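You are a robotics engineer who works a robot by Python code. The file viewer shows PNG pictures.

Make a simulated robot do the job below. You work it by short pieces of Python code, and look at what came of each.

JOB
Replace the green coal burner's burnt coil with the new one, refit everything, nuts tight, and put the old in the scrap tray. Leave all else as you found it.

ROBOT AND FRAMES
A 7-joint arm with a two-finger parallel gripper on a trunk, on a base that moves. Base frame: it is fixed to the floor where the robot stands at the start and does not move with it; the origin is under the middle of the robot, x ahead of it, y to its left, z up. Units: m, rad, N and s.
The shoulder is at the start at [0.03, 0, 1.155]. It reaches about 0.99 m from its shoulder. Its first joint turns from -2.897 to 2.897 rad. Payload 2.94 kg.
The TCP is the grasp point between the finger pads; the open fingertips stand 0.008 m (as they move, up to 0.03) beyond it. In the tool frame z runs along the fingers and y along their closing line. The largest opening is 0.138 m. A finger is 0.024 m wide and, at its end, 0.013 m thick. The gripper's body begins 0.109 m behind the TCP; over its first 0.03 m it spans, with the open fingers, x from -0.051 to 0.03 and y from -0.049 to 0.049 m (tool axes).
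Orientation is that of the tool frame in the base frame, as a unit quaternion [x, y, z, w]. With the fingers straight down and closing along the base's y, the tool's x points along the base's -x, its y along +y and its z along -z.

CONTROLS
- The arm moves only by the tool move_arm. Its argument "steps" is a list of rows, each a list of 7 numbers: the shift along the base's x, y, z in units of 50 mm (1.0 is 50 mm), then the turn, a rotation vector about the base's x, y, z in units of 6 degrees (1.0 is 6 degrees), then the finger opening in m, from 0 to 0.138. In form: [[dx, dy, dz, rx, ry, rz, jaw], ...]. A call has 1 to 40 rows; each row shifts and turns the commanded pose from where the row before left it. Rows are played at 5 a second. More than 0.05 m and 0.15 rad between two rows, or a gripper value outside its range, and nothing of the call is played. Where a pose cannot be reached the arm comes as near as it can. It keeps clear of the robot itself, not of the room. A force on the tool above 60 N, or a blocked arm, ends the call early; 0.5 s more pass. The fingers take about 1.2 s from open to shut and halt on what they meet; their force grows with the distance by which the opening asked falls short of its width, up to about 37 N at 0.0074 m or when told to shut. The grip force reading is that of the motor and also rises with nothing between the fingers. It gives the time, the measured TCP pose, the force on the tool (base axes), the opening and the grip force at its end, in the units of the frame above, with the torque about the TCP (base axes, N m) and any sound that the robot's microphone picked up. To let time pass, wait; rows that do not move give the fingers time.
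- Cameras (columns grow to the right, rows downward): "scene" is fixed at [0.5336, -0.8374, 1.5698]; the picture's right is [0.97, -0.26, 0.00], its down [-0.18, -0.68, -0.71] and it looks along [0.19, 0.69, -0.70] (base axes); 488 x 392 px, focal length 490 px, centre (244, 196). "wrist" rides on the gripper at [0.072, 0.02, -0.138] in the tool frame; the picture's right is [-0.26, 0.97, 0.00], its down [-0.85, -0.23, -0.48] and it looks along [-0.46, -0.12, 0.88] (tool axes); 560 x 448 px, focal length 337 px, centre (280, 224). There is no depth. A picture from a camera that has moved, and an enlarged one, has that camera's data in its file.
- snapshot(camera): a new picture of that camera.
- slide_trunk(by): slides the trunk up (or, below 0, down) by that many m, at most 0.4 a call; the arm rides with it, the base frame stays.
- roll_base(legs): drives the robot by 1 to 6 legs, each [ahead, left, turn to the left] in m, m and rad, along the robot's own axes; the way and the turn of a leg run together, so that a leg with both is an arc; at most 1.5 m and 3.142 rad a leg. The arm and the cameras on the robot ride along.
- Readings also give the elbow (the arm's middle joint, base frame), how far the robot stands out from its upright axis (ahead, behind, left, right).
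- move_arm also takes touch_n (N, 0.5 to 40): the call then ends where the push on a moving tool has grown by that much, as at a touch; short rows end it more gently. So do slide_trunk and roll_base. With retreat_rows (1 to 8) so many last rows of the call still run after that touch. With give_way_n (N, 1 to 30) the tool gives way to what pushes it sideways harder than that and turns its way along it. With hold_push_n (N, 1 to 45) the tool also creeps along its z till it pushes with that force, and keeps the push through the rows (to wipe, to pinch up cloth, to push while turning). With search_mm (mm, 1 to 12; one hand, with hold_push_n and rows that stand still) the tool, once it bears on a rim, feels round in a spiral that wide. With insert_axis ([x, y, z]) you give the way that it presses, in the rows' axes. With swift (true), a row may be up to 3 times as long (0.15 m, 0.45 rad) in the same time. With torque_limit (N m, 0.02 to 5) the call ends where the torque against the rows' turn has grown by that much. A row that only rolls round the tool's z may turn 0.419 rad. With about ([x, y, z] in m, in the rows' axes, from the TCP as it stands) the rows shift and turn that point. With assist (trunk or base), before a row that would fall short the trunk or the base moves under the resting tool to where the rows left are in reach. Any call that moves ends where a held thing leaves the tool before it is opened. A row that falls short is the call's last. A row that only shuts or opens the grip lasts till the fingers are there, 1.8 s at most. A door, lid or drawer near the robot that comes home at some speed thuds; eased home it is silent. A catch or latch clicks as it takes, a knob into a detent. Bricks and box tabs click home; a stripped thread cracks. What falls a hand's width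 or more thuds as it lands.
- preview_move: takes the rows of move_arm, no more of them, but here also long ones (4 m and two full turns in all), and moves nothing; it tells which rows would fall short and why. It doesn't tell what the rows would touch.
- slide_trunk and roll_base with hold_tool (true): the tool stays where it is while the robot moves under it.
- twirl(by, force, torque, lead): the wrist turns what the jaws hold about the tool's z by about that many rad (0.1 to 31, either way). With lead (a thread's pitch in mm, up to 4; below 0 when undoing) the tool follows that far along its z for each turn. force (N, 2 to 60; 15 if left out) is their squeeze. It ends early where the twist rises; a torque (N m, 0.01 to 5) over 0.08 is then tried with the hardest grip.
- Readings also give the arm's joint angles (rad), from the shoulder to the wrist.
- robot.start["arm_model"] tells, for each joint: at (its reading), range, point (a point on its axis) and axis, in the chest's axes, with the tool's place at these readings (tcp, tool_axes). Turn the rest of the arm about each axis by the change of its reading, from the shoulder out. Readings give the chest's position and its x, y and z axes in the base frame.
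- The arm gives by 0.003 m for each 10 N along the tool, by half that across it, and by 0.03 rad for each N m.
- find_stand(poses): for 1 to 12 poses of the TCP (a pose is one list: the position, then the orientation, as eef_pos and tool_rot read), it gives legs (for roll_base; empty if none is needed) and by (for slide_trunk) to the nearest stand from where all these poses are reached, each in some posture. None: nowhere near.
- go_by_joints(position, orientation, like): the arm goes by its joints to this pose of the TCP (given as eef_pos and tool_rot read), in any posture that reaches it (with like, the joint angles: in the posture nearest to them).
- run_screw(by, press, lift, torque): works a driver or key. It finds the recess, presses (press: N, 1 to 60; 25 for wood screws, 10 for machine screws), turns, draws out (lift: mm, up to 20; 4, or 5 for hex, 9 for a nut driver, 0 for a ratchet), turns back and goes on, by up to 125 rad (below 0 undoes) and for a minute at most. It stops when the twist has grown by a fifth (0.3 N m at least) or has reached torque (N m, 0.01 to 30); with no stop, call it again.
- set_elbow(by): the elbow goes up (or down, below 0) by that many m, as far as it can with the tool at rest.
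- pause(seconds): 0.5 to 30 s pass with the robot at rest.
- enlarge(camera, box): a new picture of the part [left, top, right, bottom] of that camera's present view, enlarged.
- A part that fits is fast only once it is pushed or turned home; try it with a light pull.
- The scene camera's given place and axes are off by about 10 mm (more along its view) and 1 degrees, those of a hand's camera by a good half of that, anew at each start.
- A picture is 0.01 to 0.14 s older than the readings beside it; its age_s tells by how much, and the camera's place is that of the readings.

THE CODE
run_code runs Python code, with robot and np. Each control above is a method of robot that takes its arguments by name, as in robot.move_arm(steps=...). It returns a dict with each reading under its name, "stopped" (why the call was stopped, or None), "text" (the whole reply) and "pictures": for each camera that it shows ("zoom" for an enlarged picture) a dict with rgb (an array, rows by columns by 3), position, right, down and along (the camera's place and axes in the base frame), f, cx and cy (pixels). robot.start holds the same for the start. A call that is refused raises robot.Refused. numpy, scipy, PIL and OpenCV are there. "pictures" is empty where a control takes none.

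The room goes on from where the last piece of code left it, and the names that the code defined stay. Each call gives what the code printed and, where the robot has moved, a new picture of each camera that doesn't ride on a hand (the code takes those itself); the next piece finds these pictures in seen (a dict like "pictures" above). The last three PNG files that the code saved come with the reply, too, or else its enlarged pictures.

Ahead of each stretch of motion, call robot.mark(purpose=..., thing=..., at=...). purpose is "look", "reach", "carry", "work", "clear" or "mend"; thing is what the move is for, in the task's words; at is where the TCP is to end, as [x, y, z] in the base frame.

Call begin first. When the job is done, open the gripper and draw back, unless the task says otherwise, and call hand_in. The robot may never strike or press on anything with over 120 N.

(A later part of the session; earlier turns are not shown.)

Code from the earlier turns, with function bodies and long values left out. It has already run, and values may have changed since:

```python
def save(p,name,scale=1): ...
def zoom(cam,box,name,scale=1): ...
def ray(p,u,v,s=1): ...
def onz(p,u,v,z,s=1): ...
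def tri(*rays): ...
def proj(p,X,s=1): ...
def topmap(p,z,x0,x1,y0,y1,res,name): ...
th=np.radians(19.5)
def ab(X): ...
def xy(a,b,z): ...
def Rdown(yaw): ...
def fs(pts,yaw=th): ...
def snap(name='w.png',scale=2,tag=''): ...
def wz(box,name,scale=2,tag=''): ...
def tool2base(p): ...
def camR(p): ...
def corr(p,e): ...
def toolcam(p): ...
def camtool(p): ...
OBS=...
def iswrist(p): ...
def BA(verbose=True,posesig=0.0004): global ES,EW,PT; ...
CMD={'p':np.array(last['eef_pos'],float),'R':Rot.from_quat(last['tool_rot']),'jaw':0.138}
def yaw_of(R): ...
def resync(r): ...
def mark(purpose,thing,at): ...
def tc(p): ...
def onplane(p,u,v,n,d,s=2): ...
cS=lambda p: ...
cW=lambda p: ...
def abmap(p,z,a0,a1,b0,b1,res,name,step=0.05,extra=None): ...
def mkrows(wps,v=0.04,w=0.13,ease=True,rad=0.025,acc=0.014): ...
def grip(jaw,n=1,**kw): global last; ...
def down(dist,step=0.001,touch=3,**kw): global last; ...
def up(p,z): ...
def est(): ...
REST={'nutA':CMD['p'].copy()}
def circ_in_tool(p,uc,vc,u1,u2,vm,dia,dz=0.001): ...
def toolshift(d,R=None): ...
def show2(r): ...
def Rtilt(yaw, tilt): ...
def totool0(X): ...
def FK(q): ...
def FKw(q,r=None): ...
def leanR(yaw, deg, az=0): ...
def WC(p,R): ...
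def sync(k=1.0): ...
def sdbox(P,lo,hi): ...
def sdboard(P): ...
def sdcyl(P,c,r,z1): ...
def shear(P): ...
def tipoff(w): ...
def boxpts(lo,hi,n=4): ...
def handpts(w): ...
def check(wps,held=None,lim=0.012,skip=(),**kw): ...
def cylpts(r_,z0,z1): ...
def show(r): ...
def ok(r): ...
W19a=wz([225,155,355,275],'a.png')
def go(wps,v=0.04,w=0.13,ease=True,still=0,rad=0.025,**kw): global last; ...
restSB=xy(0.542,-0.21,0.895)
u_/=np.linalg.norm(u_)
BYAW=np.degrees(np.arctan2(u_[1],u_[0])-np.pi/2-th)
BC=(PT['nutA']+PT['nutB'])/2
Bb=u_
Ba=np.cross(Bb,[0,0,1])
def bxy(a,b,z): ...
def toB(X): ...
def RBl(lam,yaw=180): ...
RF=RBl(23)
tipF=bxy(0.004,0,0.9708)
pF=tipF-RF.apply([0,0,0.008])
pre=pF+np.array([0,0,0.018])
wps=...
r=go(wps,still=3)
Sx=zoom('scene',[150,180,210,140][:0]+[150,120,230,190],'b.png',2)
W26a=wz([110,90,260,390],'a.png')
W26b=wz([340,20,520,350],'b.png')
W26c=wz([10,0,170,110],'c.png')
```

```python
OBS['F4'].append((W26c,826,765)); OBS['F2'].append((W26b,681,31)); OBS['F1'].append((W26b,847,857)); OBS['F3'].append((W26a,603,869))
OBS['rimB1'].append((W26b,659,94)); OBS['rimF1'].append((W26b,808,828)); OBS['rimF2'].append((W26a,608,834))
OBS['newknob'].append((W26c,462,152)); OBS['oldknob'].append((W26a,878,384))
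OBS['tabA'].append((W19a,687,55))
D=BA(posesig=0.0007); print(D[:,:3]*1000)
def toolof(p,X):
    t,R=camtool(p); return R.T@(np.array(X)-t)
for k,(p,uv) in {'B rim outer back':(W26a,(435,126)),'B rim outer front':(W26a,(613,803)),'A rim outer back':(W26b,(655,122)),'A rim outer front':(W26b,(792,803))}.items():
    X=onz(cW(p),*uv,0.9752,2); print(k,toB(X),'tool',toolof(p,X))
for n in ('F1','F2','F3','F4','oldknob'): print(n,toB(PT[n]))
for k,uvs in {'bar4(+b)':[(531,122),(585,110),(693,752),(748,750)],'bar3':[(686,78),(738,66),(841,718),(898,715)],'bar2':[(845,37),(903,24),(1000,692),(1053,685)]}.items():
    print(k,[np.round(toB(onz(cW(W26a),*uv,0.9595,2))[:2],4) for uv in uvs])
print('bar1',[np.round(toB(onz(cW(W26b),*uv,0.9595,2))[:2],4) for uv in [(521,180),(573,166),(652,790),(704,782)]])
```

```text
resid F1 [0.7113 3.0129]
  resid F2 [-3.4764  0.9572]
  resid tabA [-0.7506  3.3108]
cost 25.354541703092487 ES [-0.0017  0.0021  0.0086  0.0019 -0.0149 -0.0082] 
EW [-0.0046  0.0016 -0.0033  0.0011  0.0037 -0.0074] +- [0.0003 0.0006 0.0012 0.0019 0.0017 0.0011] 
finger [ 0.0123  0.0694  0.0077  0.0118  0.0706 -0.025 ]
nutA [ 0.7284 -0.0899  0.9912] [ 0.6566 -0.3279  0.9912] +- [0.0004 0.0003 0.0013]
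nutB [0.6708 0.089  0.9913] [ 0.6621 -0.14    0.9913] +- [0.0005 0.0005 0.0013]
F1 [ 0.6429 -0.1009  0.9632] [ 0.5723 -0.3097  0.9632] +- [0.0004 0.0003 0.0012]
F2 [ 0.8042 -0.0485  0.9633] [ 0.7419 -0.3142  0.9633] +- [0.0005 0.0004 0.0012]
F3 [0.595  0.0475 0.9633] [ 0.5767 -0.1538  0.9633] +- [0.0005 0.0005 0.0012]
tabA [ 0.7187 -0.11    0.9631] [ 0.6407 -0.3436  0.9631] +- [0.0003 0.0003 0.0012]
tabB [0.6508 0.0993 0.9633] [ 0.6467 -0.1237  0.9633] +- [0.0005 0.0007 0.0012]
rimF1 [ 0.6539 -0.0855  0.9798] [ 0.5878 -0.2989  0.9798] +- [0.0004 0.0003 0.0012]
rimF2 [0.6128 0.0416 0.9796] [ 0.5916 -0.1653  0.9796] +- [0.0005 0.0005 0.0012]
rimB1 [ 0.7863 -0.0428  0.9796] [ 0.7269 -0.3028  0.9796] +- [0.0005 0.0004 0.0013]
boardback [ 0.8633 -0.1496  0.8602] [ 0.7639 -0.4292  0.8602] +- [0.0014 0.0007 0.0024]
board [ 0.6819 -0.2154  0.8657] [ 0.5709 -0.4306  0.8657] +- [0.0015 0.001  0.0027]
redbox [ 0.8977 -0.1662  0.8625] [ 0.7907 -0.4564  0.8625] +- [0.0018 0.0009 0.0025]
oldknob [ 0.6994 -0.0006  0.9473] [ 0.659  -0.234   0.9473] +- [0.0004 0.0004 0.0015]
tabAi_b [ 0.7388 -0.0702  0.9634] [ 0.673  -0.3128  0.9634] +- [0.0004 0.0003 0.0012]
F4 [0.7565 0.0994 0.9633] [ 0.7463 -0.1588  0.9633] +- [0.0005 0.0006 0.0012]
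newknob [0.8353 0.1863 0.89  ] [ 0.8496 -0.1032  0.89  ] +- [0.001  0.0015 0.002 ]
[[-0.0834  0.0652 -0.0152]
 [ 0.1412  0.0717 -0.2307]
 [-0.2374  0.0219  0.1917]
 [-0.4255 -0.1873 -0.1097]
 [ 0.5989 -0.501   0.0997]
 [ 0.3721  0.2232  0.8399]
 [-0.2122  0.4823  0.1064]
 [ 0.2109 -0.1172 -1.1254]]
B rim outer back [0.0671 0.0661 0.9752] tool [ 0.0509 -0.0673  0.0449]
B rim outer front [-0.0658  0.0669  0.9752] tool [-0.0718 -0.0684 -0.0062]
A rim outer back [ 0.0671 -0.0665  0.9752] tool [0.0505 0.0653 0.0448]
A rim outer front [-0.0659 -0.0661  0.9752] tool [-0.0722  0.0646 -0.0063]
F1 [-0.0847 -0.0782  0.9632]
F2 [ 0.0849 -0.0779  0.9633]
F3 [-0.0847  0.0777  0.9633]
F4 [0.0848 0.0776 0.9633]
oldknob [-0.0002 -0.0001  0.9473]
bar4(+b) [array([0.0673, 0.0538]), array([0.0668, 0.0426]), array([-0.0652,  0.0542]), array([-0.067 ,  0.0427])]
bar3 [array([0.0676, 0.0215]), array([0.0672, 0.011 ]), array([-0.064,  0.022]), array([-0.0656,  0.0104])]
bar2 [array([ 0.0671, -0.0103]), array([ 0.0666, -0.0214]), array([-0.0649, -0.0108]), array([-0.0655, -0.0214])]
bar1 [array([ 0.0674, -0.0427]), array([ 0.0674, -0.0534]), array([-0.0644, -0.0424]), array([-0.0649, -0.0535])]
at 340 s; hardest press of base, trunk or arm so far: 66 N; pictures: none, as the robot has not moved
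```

```python
BC=(PT['nutA']+PT['nutB'])/2; BC[2]=0
sync()
print(toB(CMD['p']),toB(pF))
tg=pF.copy(); tg=tg+Bb*((CMD['p']-tg)@Bb+0.0014)
wps=[(up(tg,CMD['p'][2]-0.004),None,None,0.004),(tg,None,None,0.004)]
r=go(wps,touch_n=5,still=1)
W27=snap('w.png',2); print(toB(est()[0]))
Sx=zoom('scene',[205,85,285,155],'b.png',2)
```

```text
[ 0.0031 -0.001   0.9965] [0.0008 0.     0.9782]
t 341.3 ab [ 0.6591 -0.2316  0.9785] err(mm) [-1.   1.9  0.3] yaw -181.5 roterr [-0.003  0.003  0.001] WC [ 0.554 -0.228  1.229] elb [ 0.317 -0.303  1.476] 
   F [ 0.4 -1.3 -0.2] T [0.04 0.01 0.  ] w 0.1375 gf 0.1 q [1.052, 0.442, 1.011, 2.276, -1.019, 0.372, -2.368]
[-0.0001  0.0013  0.9782]
at 341 s; hardest press of base, trunk or arm so far: 66 N; pictures: scene, w.png, b.png
```

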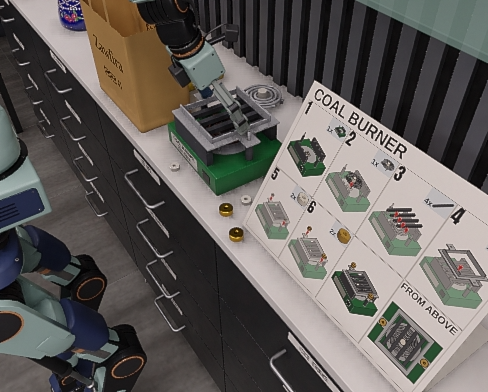

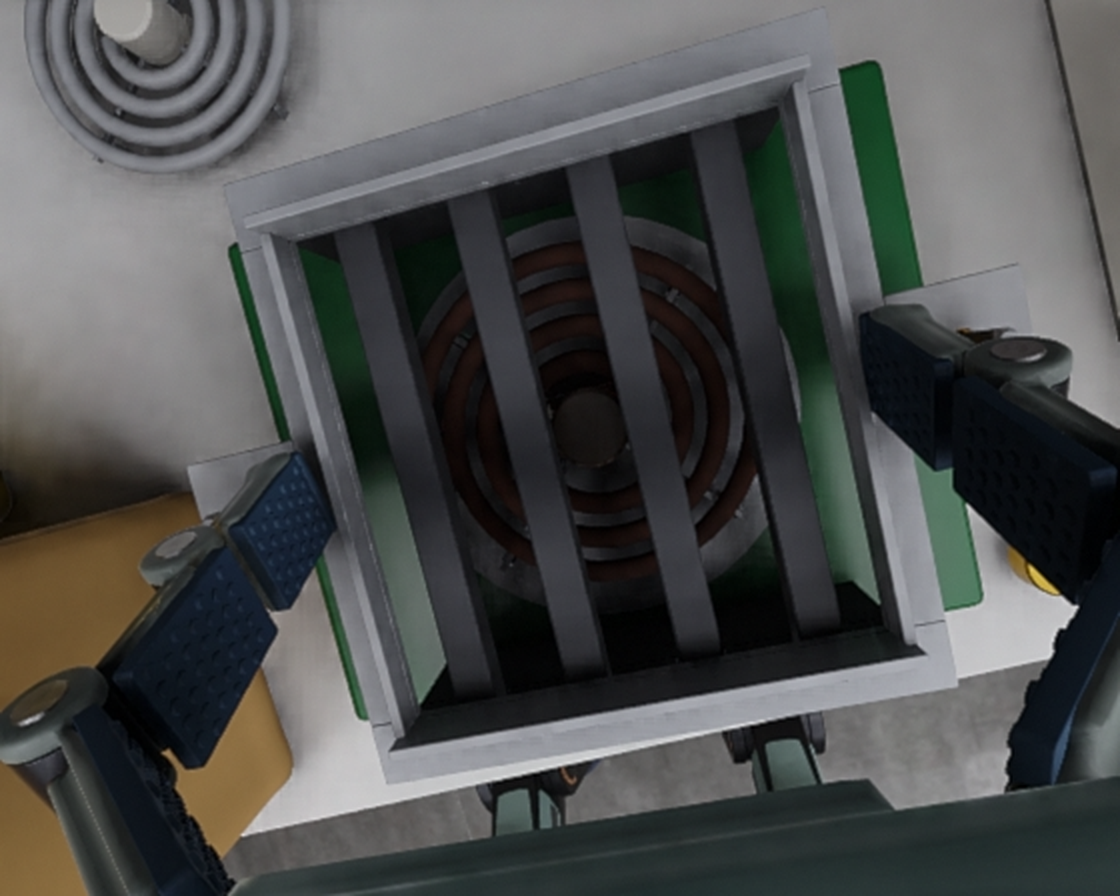

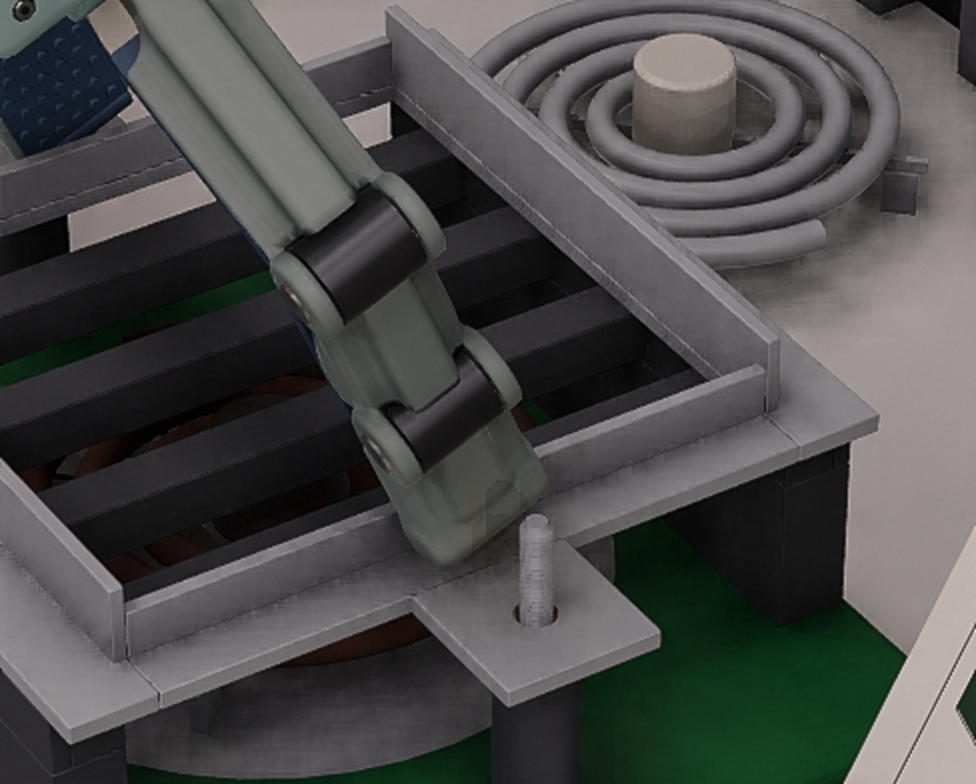

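```python
for k,uv in {'B back':(262,233),'B front':(394,737),'A back':(806,82),'A front':(915,644)}.items():
    X=onz(cW(W27),*uv,0.9752,2); print(k,toB(X),'tool',toolof(W27,X))
r=grip(0.122,2)
W28=snap('w.png',2); print(toB(est()[0]))
W28a=wz([90,0,500,400],None)
Sx=zoom('scene',[205,85,285,155],'b.png',2)
```

```text
B back [0.068  0.0646 0.9752] tool [ 0.0618 -0.0638  0.0286]
B front [-0.0643  0.0658  0.9752] tool [-0.0603 -0.0654 -0.0223]
A back [ 0.0673 -0.0672  0.9752] tool [0.0607 0.068  0.0284]
A front [-0.0648 -0.0666  0.9752] tool [-0.0612  0.067  -0.0223]
t 342.3 ab [ 0.6585 -0.2327  0.9782] err(mm) [-1.6  0.9  0. ] yaw -181.6 roterr [0.002 0.    0.002] WC [ 0.552 -0.23   1.229] elb [ 0.312 -0.299  1.48 ] 
   F [-0.6 -0.4  3.2] T [0.32 0.13 0.17] w 0.1341 gf 36.9 q [1.054, 0.435, 1.007, 2.283, -1.026, 0.36, -2.36]
   > mean force: [-0.33, -0.67, 2.19]
[-0.0012  0.0003  0.979 ]
at 342 s; hardest press of base, trunk or arm so far: 66 N; pictures: scene, w.png, b.png
```

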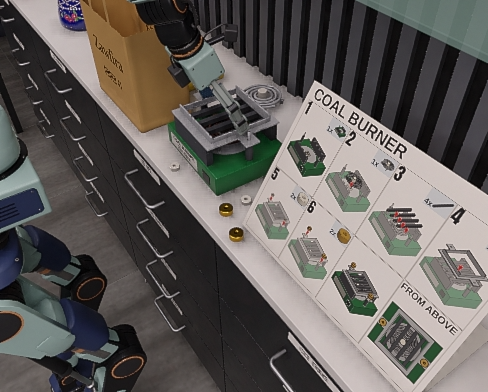

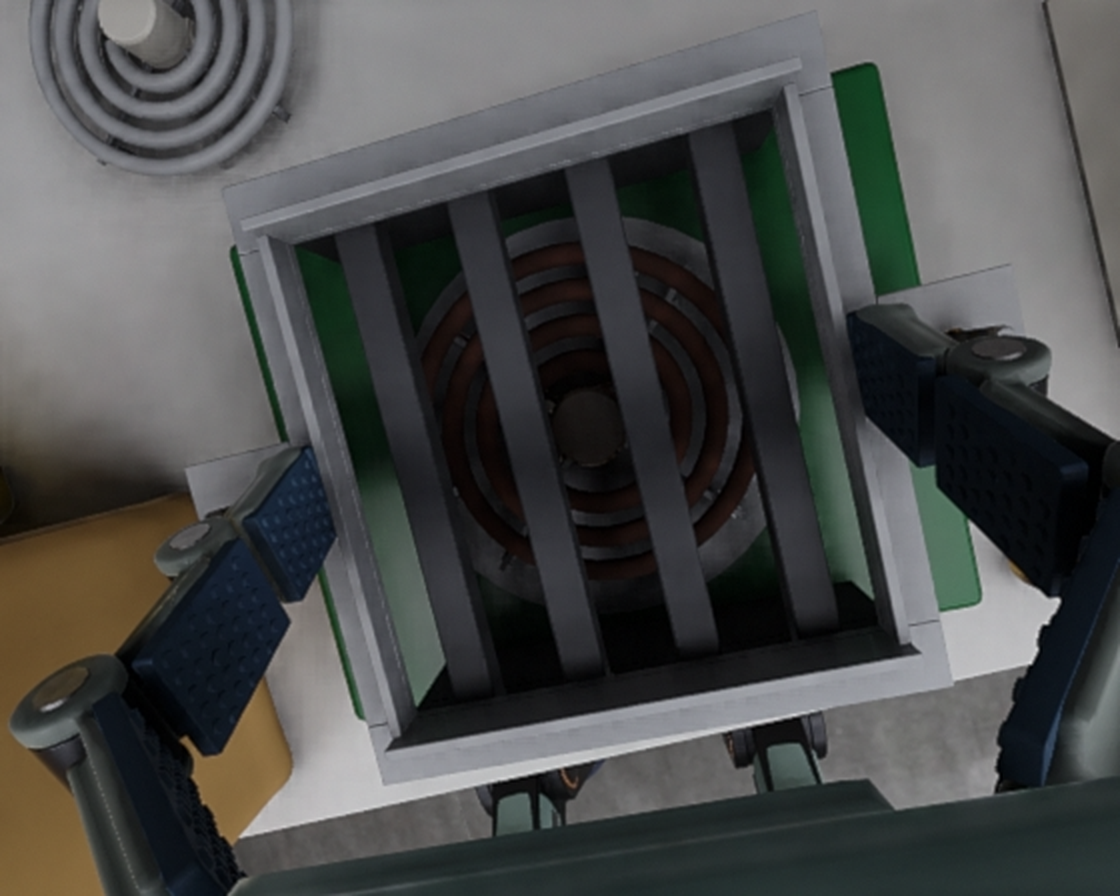

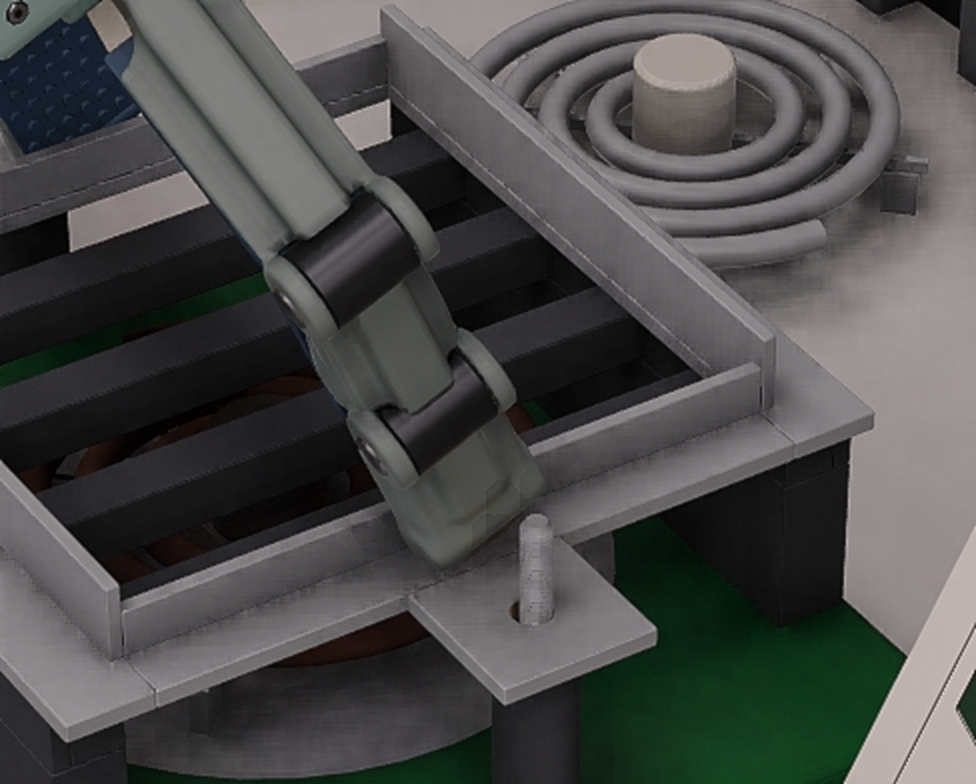

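```python
sync(0.7)
FR_GRIP=(CMD['p'].copy(),CMD['R'])
fp=[(a,b,z) for a in np.linspace(-0.085,0.085,9) for b in np.linspace(-0.078,0.078,9) for z in (0.960,) if abs(a)>0.06 or abs(b)>0.06]+[(a,s*b,0.96) for a in (-0.016,0.016) for b in (0.09,0.11) for s in (1,-1)]+[(a,b,0.98) for a in (-0.07,0.07) for b in (-0.067,0,0.067)]
FRP=np.array([CMD['R'].inv().apply(bxy(a,b+0.0008,z)-CMD['p']) for a,b,z in fp])
FRC=CMD['R'].inv().apply(bxy(-0.0003,0.0008,0.96)-CMD['p'])   # frame bottom centre in tool
print(FRC)
def frpose(a,b,z,lam): 
    R=RBl(lam); return xy(a,b,z)-R.apply(FRC),R
c0=ab(bxy(0,0,0.96))
wps=[(frpose(c0[0],c0[1],0.966,23)[0],RF,None,0.005),(frpose(c0[0],c0[1],1.0,23)[0],RF,None,0.010),frpose(0.75,-0.27,1.012,33)+(None,0.025),frpose(0.835,-0.305,0.992,34)+(None,0.02)]
CMD['w']=0.134
_=check(wps,FRP,lim=0.03,rad=0.015)
sv=dict(CMD); CMD['p'],CMD['R']=frpose(0.835,-0.305,0.992,34)
_=check([frpose(0.8375,-0.305,0.95,29),frpose(0.8375,-0.305,0.90,23),frpose(0.8375,-0.305,0.86,23)],FRP,lim=0.03)
CMD.update(sv)
```

```text
[-0.0071 -0.0005  0.0174]
14 rows; {'finger-studA': (14, 0), 'finger-studB': (14, 0), 'knuckle-studA': (21, 0), 'knuckle-studB': (21, 0), 'WC-shelf': (22, 13), 'held-red1': (27, 13), 'held-fwall': (2, 0), 'held-bwall': (2, 0), 'held-studA': (9, 0), 'held-studB': (8, 0), 'held-wall': (9, 13)} | every row is in reach
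6 rows; {'finger-counter': (2, 5), 'body-bwall': (24, 5), 'block-bwall': (13, 5), 'WC-shelf': (24, 0), 'held-red1': (23, 4), 'held-base': (1, 3), 'held-bwall': (8, 1), 'held-wall': (5, 4), 'held-counter': (1, 5)} | every row is in reach
at 342 s; hardest press of base, trunk or arm so far: 66 N; pictures: scene
```

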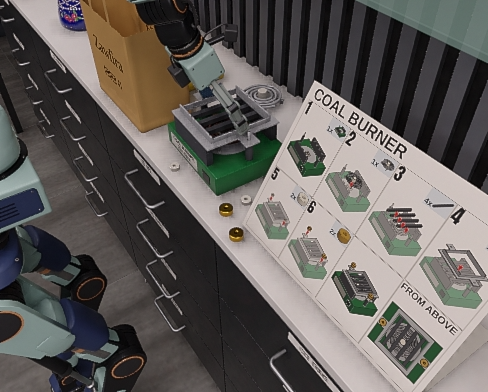

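```python
mark('carry','frame',frpose(0.8375,-0.305,0.859,23)[0])
p0=CMD['p'].copy()
r=go([(p0+np.array([0,0,0.004])-0.0005*Bb,None,None,0.004),(p0+np.array([0,0,0.036])-0.0005*Bb,None,None,0.006)],touch_n=14,rad=0.001)
W29=snap('a.png',2)
Sx=zoom('scene',[165,60,295,165],'b.png',2)
```

```text
t 344.2 ab [ 0.6596 -0.2336  1.014 ] err(mm) [ 0.8  0.6 -0.8] yaw -181.6 roterr [ 0.    -0.002 -0.   ] WC [ 0.553 -0.23   1.264] elb [ 0.287 -0.304  1.482] 
   F [-0.2  0.7 -2.8] T [-0.01  0.03  0.  ] w 0.1341 gf 36.9 q [1.223, 0.41, 1.203, 2.253, -0.86, 0.452, -2.517]
at 344 s; hardest press of base, trunk or arm so far: 66 N; pictures: scene, a.png, b.png
```

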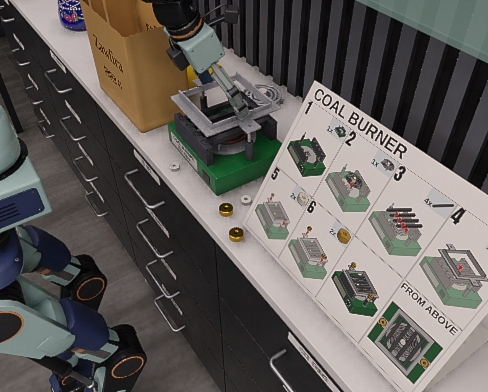

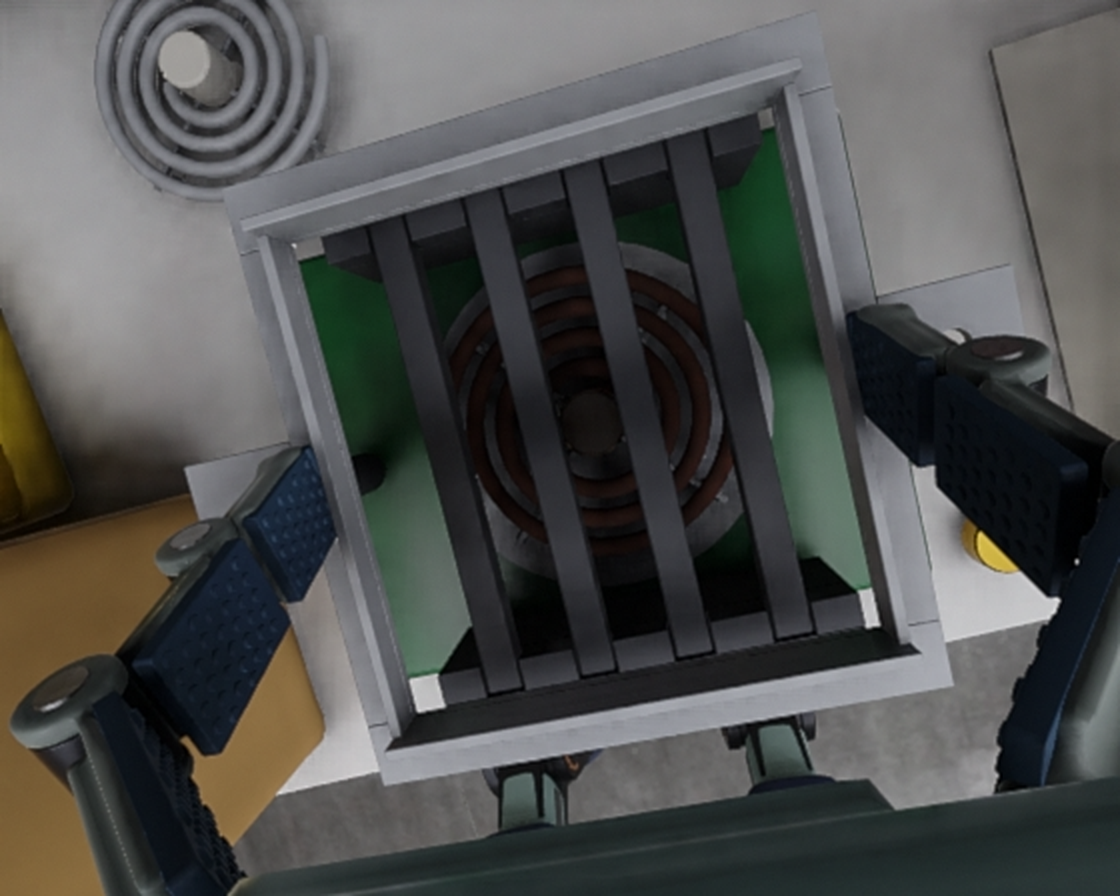

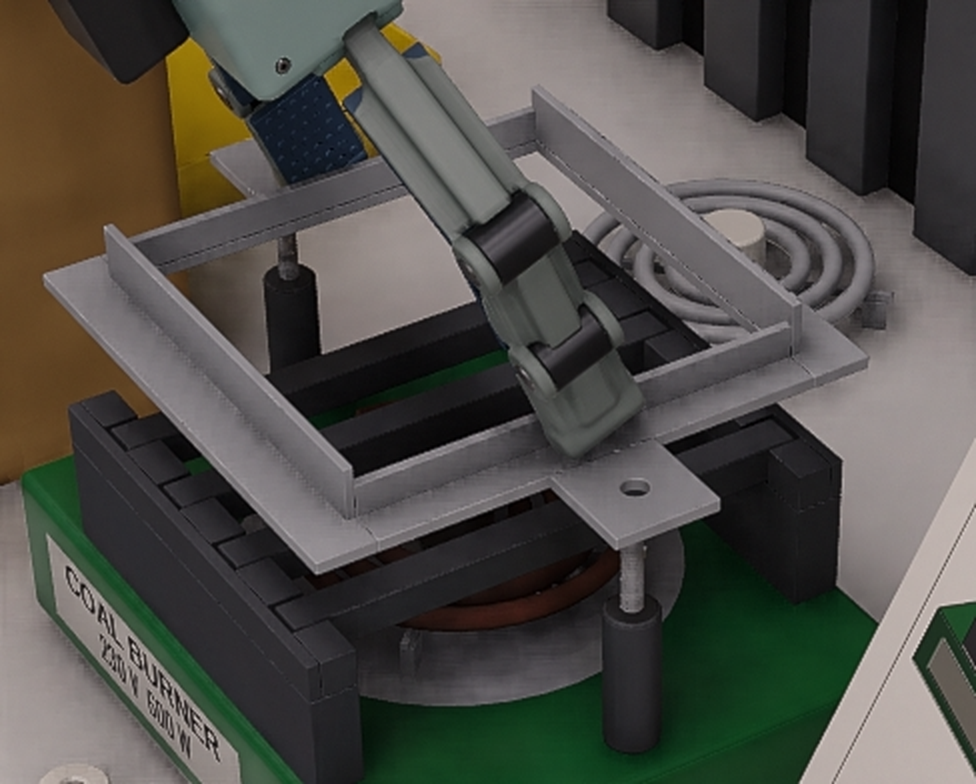

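```python
S29=Sx
W29a=wz([150,40,450,360],None)
wps=[frpose(c0[0]+0.02,c0[1]-0.005,1.008,26)+(None,0.02),frpose(0.75,-0.27,1.012,33)+(None,0.025),frpose(0.829,-0.305,0.992,34)+(None,0.018)]
_=check(wps,FRP,lim=0.025)
r=go(wps,still=2)
W30=snap('w.png',2); print(ab(est()[0]),ab(CMD['p']))
```

```text
10 rows; {'finger-studA': (22, 0), 'finger-studB': (24, 0), 'WC-shelf': (24, 9), 'held-bwall': (16, 9), 'held-studA': (11, 4), 'held-studB': (16, 0), 'held-wall': (15, 9)} | every row is in reach
t 346.9 ab [ 0.8236 -0.3035  1.007 ] err(mm) [-1.5  1.8 -3.3] yaw -181.6 roterr [0.001 0.002 0.001] WC [ 0.672 -0.3    1.233] elb [ 0.377 -0.357  1.413] 
   F [-0.2 -0.5 -1.8] T [ 0.01 -0.01  0.  ] w 0.1341 gf 37.6 q [0.932, 0.719, 0.899, 1.817, -1.101, 0.412, -2.515]
   > mean force: [0.4, -0.04, -2.34]
[ 0.8245 -0.3045  1.0072] [ 0.8251 -0.3054  1.0103]
at 347 s; hardest press of base, trunk or arm so far: 66 N; pictures: scene, w.png
```

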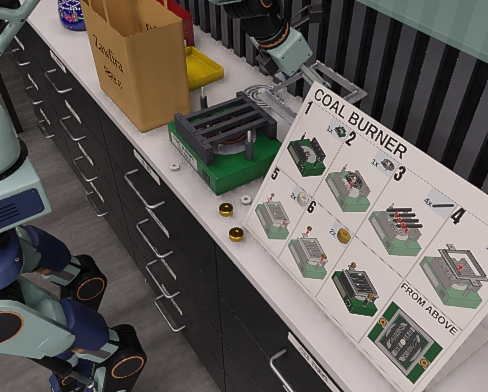

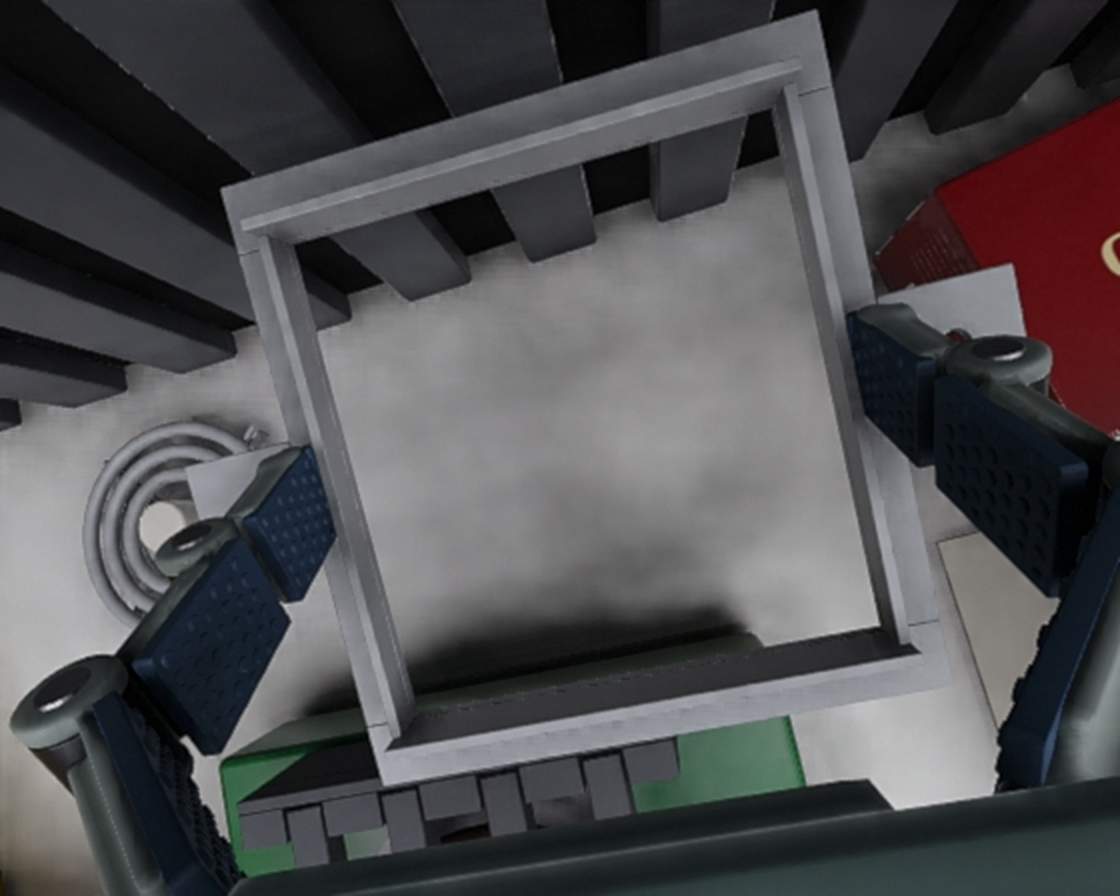

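```python
p=cW(W30)
print('slat feet',[np.round(ab(onz(p,*uv,0.859,2))[:2],4) for uv in [(181,373),(236,355),(351,319),(409,301),(471,281),(531,263),(595,242),(660,222),(727,202)]])
print('base back foot',[np.round(ab(onz(p,*uv,0.859,2))[:2],4) for uv in [(290,722),(420,692),(745,632)]])
print('base top',[np.round(ab(onz(p,*uv,0.909,2))[:2],4) for uv in [(220,763),(350,738)]])
print('wall top back',[np.round(ab(onz(p,*uv,0.96,2))[:2],4) for uv in [(238,802),(380,779)]])
print('red box',ab(onz(p,876,260,0.859,2)))
sync()
t,R=camtool(W30)
for n,uv in {'F4':(221,188),'F2':(818,11),'F1':(953,686),'F3':(384,785)}.items():
    X=onz(cW(W28),*uv,0.9633,2); Xt=toolof(W28,X)
    pe,Re=frpose(0.8375,-0.305,0.859,23)
    print(n,toB(X),'now',ab(R@Xt+t),'at rest',ab(Re.apply(Xt)+pe))
```

```text
slat feet [array([ 0.9281, -0.1047]), array([ 0.929 , -0.1357]), array([ 0.9301, -0.1983]), array([ 0.9305, -0.2288]), array([ 0.9314, -0.2609]), array([ 0.9315, -0.2911]), array([ 0.9325, -0.3228]), array([ 0.9328, -0.3541]), array([ 0.9329, -0.3857])]
base back foot [array([ 0.7485, -0.1271]), array([ 0.7489, -0.1929]), array([ 0.7437, -0.3428])]
base top [array([ 0.7484, -0.1257]), array([ 0.7471, -0.1817])]
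wall top back [array([ 0.7471, -0.1678]), array([ 0.7451, -0.2159])]
red box [ 0.8878 -0.4402  0.859 ]
F4 [0.0856 0.0782 0.9633] now [ 0.9158 -0.2291  1.0073] at rest [ 0.9265 -0.2295  0.8614]
F2 [ 0.0853 -0.0787  0.9633] now [ 0.911  -0.3859  1.0079] at rest [ 0.9215 -0.3863  0.8616]
F1 [-0.0853 -0.0787  0.9633] now [ 0.7435 -0.3812  0.9761] at rest [ 0.751  -0.3812  0.8616]
F3 [-0.0854  0.0781  0.9633] now [ 0.7479 -0.2245  0.9754] at rest [ 0.7556 -0.2244  0.8614]
at 347 s; hardest press of base, trunk or arm so far: 66 N; pictures: none, as the robot has not moved
```

```python
wps=[frpose(0.835,-0.305,0.975,33),frpose(0.8355,-0.305,0.945,28),frpose(0.8355,-0.305,0.90,23),frpose(0.8355,-0.305,0.866,23)]
r=go(wps,v=0.012,touch_n=6,rad=0.01)
if ok(r):
    sync()
    r=down(0.012,0.001,4); sync(); print(ab(CMD['p']), ab(CMD['p']+CMD['R'].apply(FRC)))
W31=snap('w.png',2)
```

```text
t 352.2 ab [ 0.8358 -0.3049  0.8848] err(mm) [0.6 0.6 0. ] yaw -181.5 roterr [-0.002 -0.     0.001] WC [ 0.73  -0.301  1.135] elb [ 0.448 -0.37   1.336] 
   F [ 0.2 -0.1 -2.9] T [-0.03  0.01  0.01] w 0.1341 gf 36.6 q [0.766, 0.988, 0.775, 1.618, -1.115, 0.536, -2.578]
t 355.0 ab [ 0.8357 -0.304   0.8781] err(mm) [0.  1.5 4.8] yaw -181.5 roterr [ 0.    -0.002  0.002] WC [ 0.729 -0.301  1.128] elb [ 0.453 -0.367  1.335] 
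   F [ 0.3  0.6 -2.4] T [ 0.05 -0.03  0.  ] w 0.1341 gf 37.1 q [0.759, 0.998, 0.761, 1.616, -1.124, 0.524, -2.569]
   > stopped in row 11: the force on the tool changed by as much as was asked; the commanded pose now lies on the row's line, as far along as the tool got
[ 0.8352 -0.3051  0.8788] [ 0.8355 -0.3046  0.86  ]
at 355 s; hardest press of base, trunk or arm so far: 66 N; pictures: scene, w.png
```

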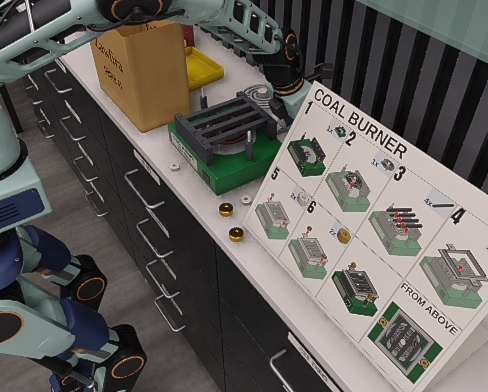

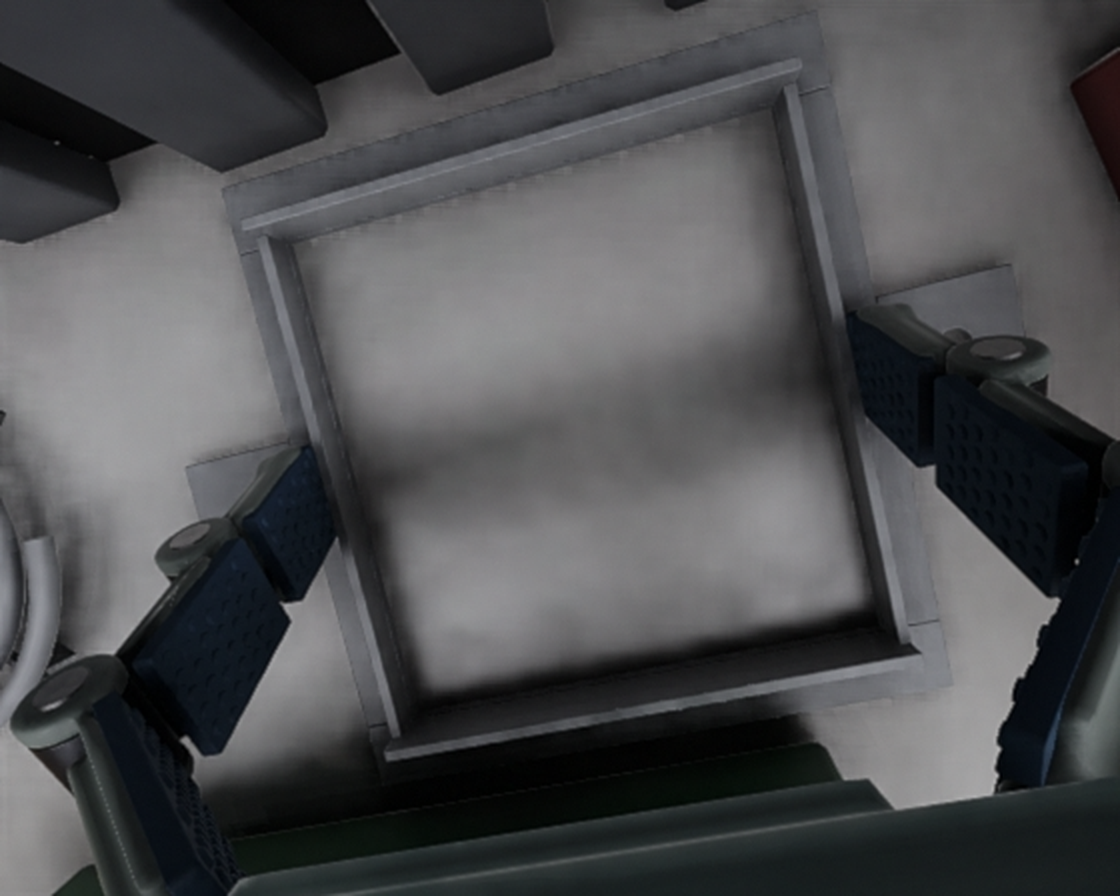

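```python
FR_REST=(CMD['p'].copy(),CMD['R'])
FRc=CMD['p']+CMD['R'].apply(FRC)
mark('clear','frame',up(CMD['p'],0.95))
r=grip(0.138)
W32=snap('a.png',2)
RBAR=RBl(32)
def barpose(centre):  # TCP for a bar whose top-face centre is given
    return np.array(centre)+0.007*Ba+np.array([0,0,0.9561-0.9595])-RBAR.apply([0,0,0.030])
BARB=[-0.048,-0.016,0.016,0.048]
pb=barpose(bxy(0,BARB[0],0.9595)); print(ab(pb))
wps=[(CMD['p']+np.array([0,0,0.03]),None,0.138,0.012),(xy(0.80,-0.30,0.985),RBl(32),0.10),(xy(0.74,-0.29,1.02),RBl(33),0.04),(pb+[0,0,0.035],RBAR,0.019),(pb+[0,0,0.017],RBAR,0.019,0.015)]
_=check(wps,lim=0.025)
```

```text
t 355.5 ab [ 0.8358 -0.3041  0.8783] err(mm) [ 0.6  1.  -0.5] yaw -181.5 roterr [ 0.    -0.002  0.002] WC [ 0.729 -0.301  1.128] elb [ 0.45  -0.368  1.333] 
   F [0.2 0.2 0.2] T [-0.01  0.01 -0.01] w 0.138 gf 0.0 q [0.759, 0.998, 0.763, 1.614, -1.124, 0.524, -2.571]
   > mean force: [0.5, -0.08, -0.53]
[ 0.6491 -0.2817  0.9815]
12 rows; {'finger-bwall': (23, 7), 'finger-studA': (18, 11), 'finger-counter': (11, 0), 'body-bwall': (24, 0), 'block-bwall': (17, 0)} | every row is in reach
at 356 s; hardest press of base, trunk or arm so far: 66 N; pictures: scene, a.png
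```

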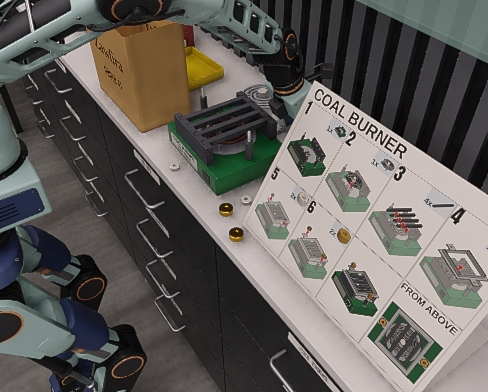

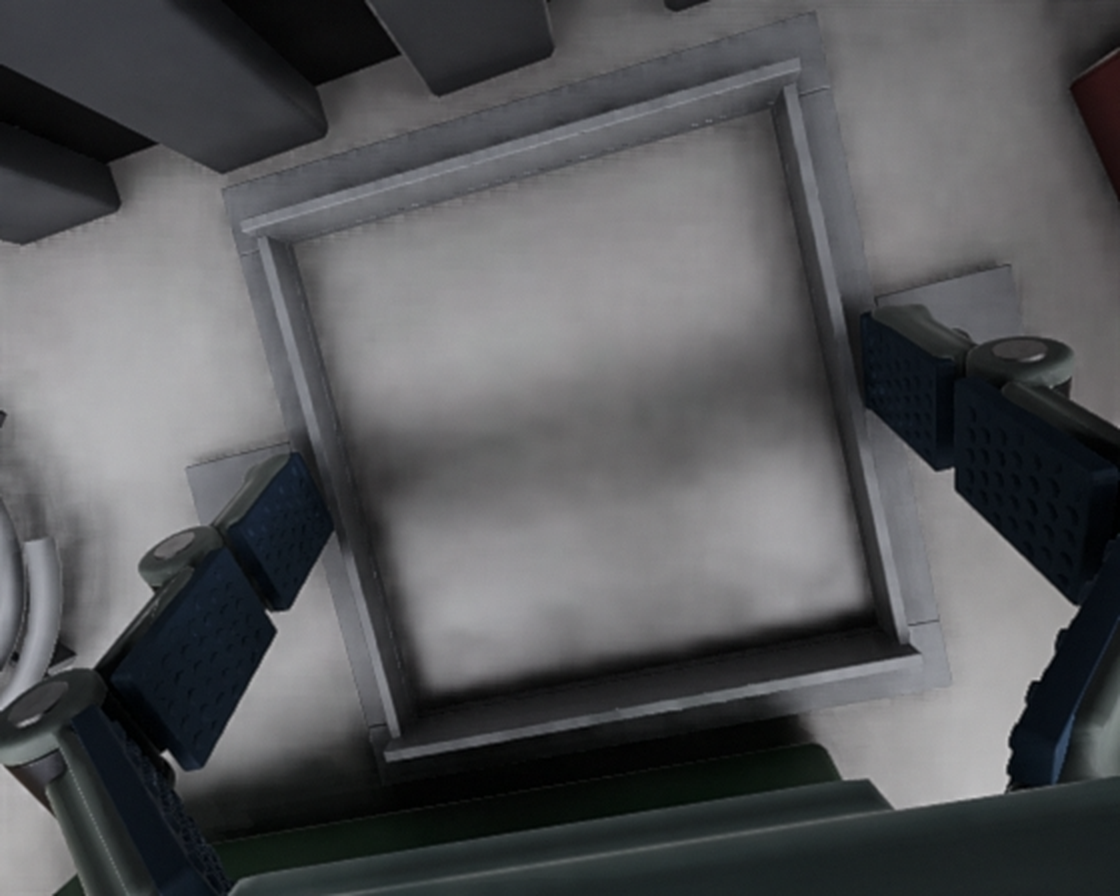

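```python
wps=[(CMD['p']+np.array([0,0,0.03]),None,0.138,0.012),(xy(0.80,-0.30,0.99),RBl(32),0.075,0.03),(xy(0.74,-0.29,1.025),RBl(33),0.025,0.03),(pb+[0,0,0.04],RBAR,0.019,0.03),(pb+[0,0,0.016],RBAR,0.019,0.015)]
_=check(wps,lim=0.025)
mark('reach','first bar',pb)
r=go(wps,still=2)
W33=snap('w.png',2); print(toB(est()[0]),toB(CMD['p']))
```

```text
14 rows; {'finger-studA': (18, 13), 'finger-counter': (11, 0), 'body-bwall': (24, 0), 'block-bwall': (17, 0)} | every row is in reach
t 358.8 ab [ 0.6515 -0.2803  0.9955] err(mm) [ 2.4  1.4 -2. ] yaw -181.8 roterr [ 0.001 -0.001 -0.002] WC [ 0.507 -0.276  1.226] elb [ 0.281 -0.271  1.497] 
   F [ 0.7  0.3 -1.1] T [0.01 0.02 0.  ] w 0.0194 gf 0.0 q [1.148, 0.295, 0.876, 2.384, -1.037, 0.056, -2.452]
   > mean force: [0.31, -0.16, 0.21]
[-0.0074 -0.047   0.9963] [-0.0089 -0.048   0.9975]
at 359 s; hardest press of base, trunk or arm so far: 66 N; pictures: scene, w.png
```

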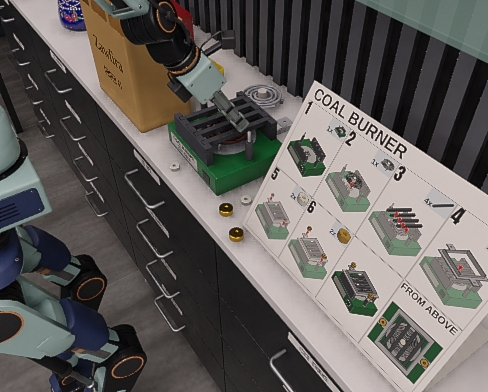

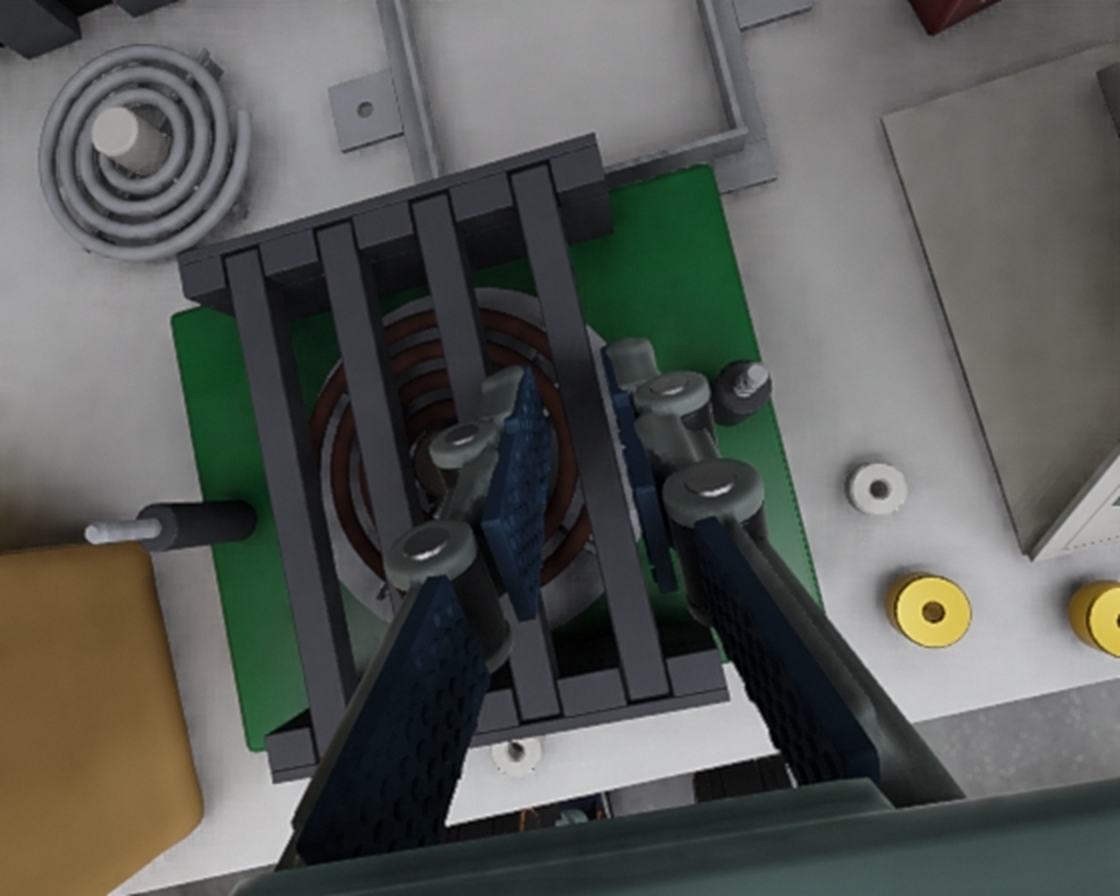

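```python
W33a=wz([200,50,320,140],'a.png')
W33b=wz([245,310,375,380],'b.png')
W33c=wz([10,10,140,140],'c.png')
```

```text
at 359 s; hardest press of base, trunk or arm so far: 66 N; pictures: a.png, b.png, c.png
```

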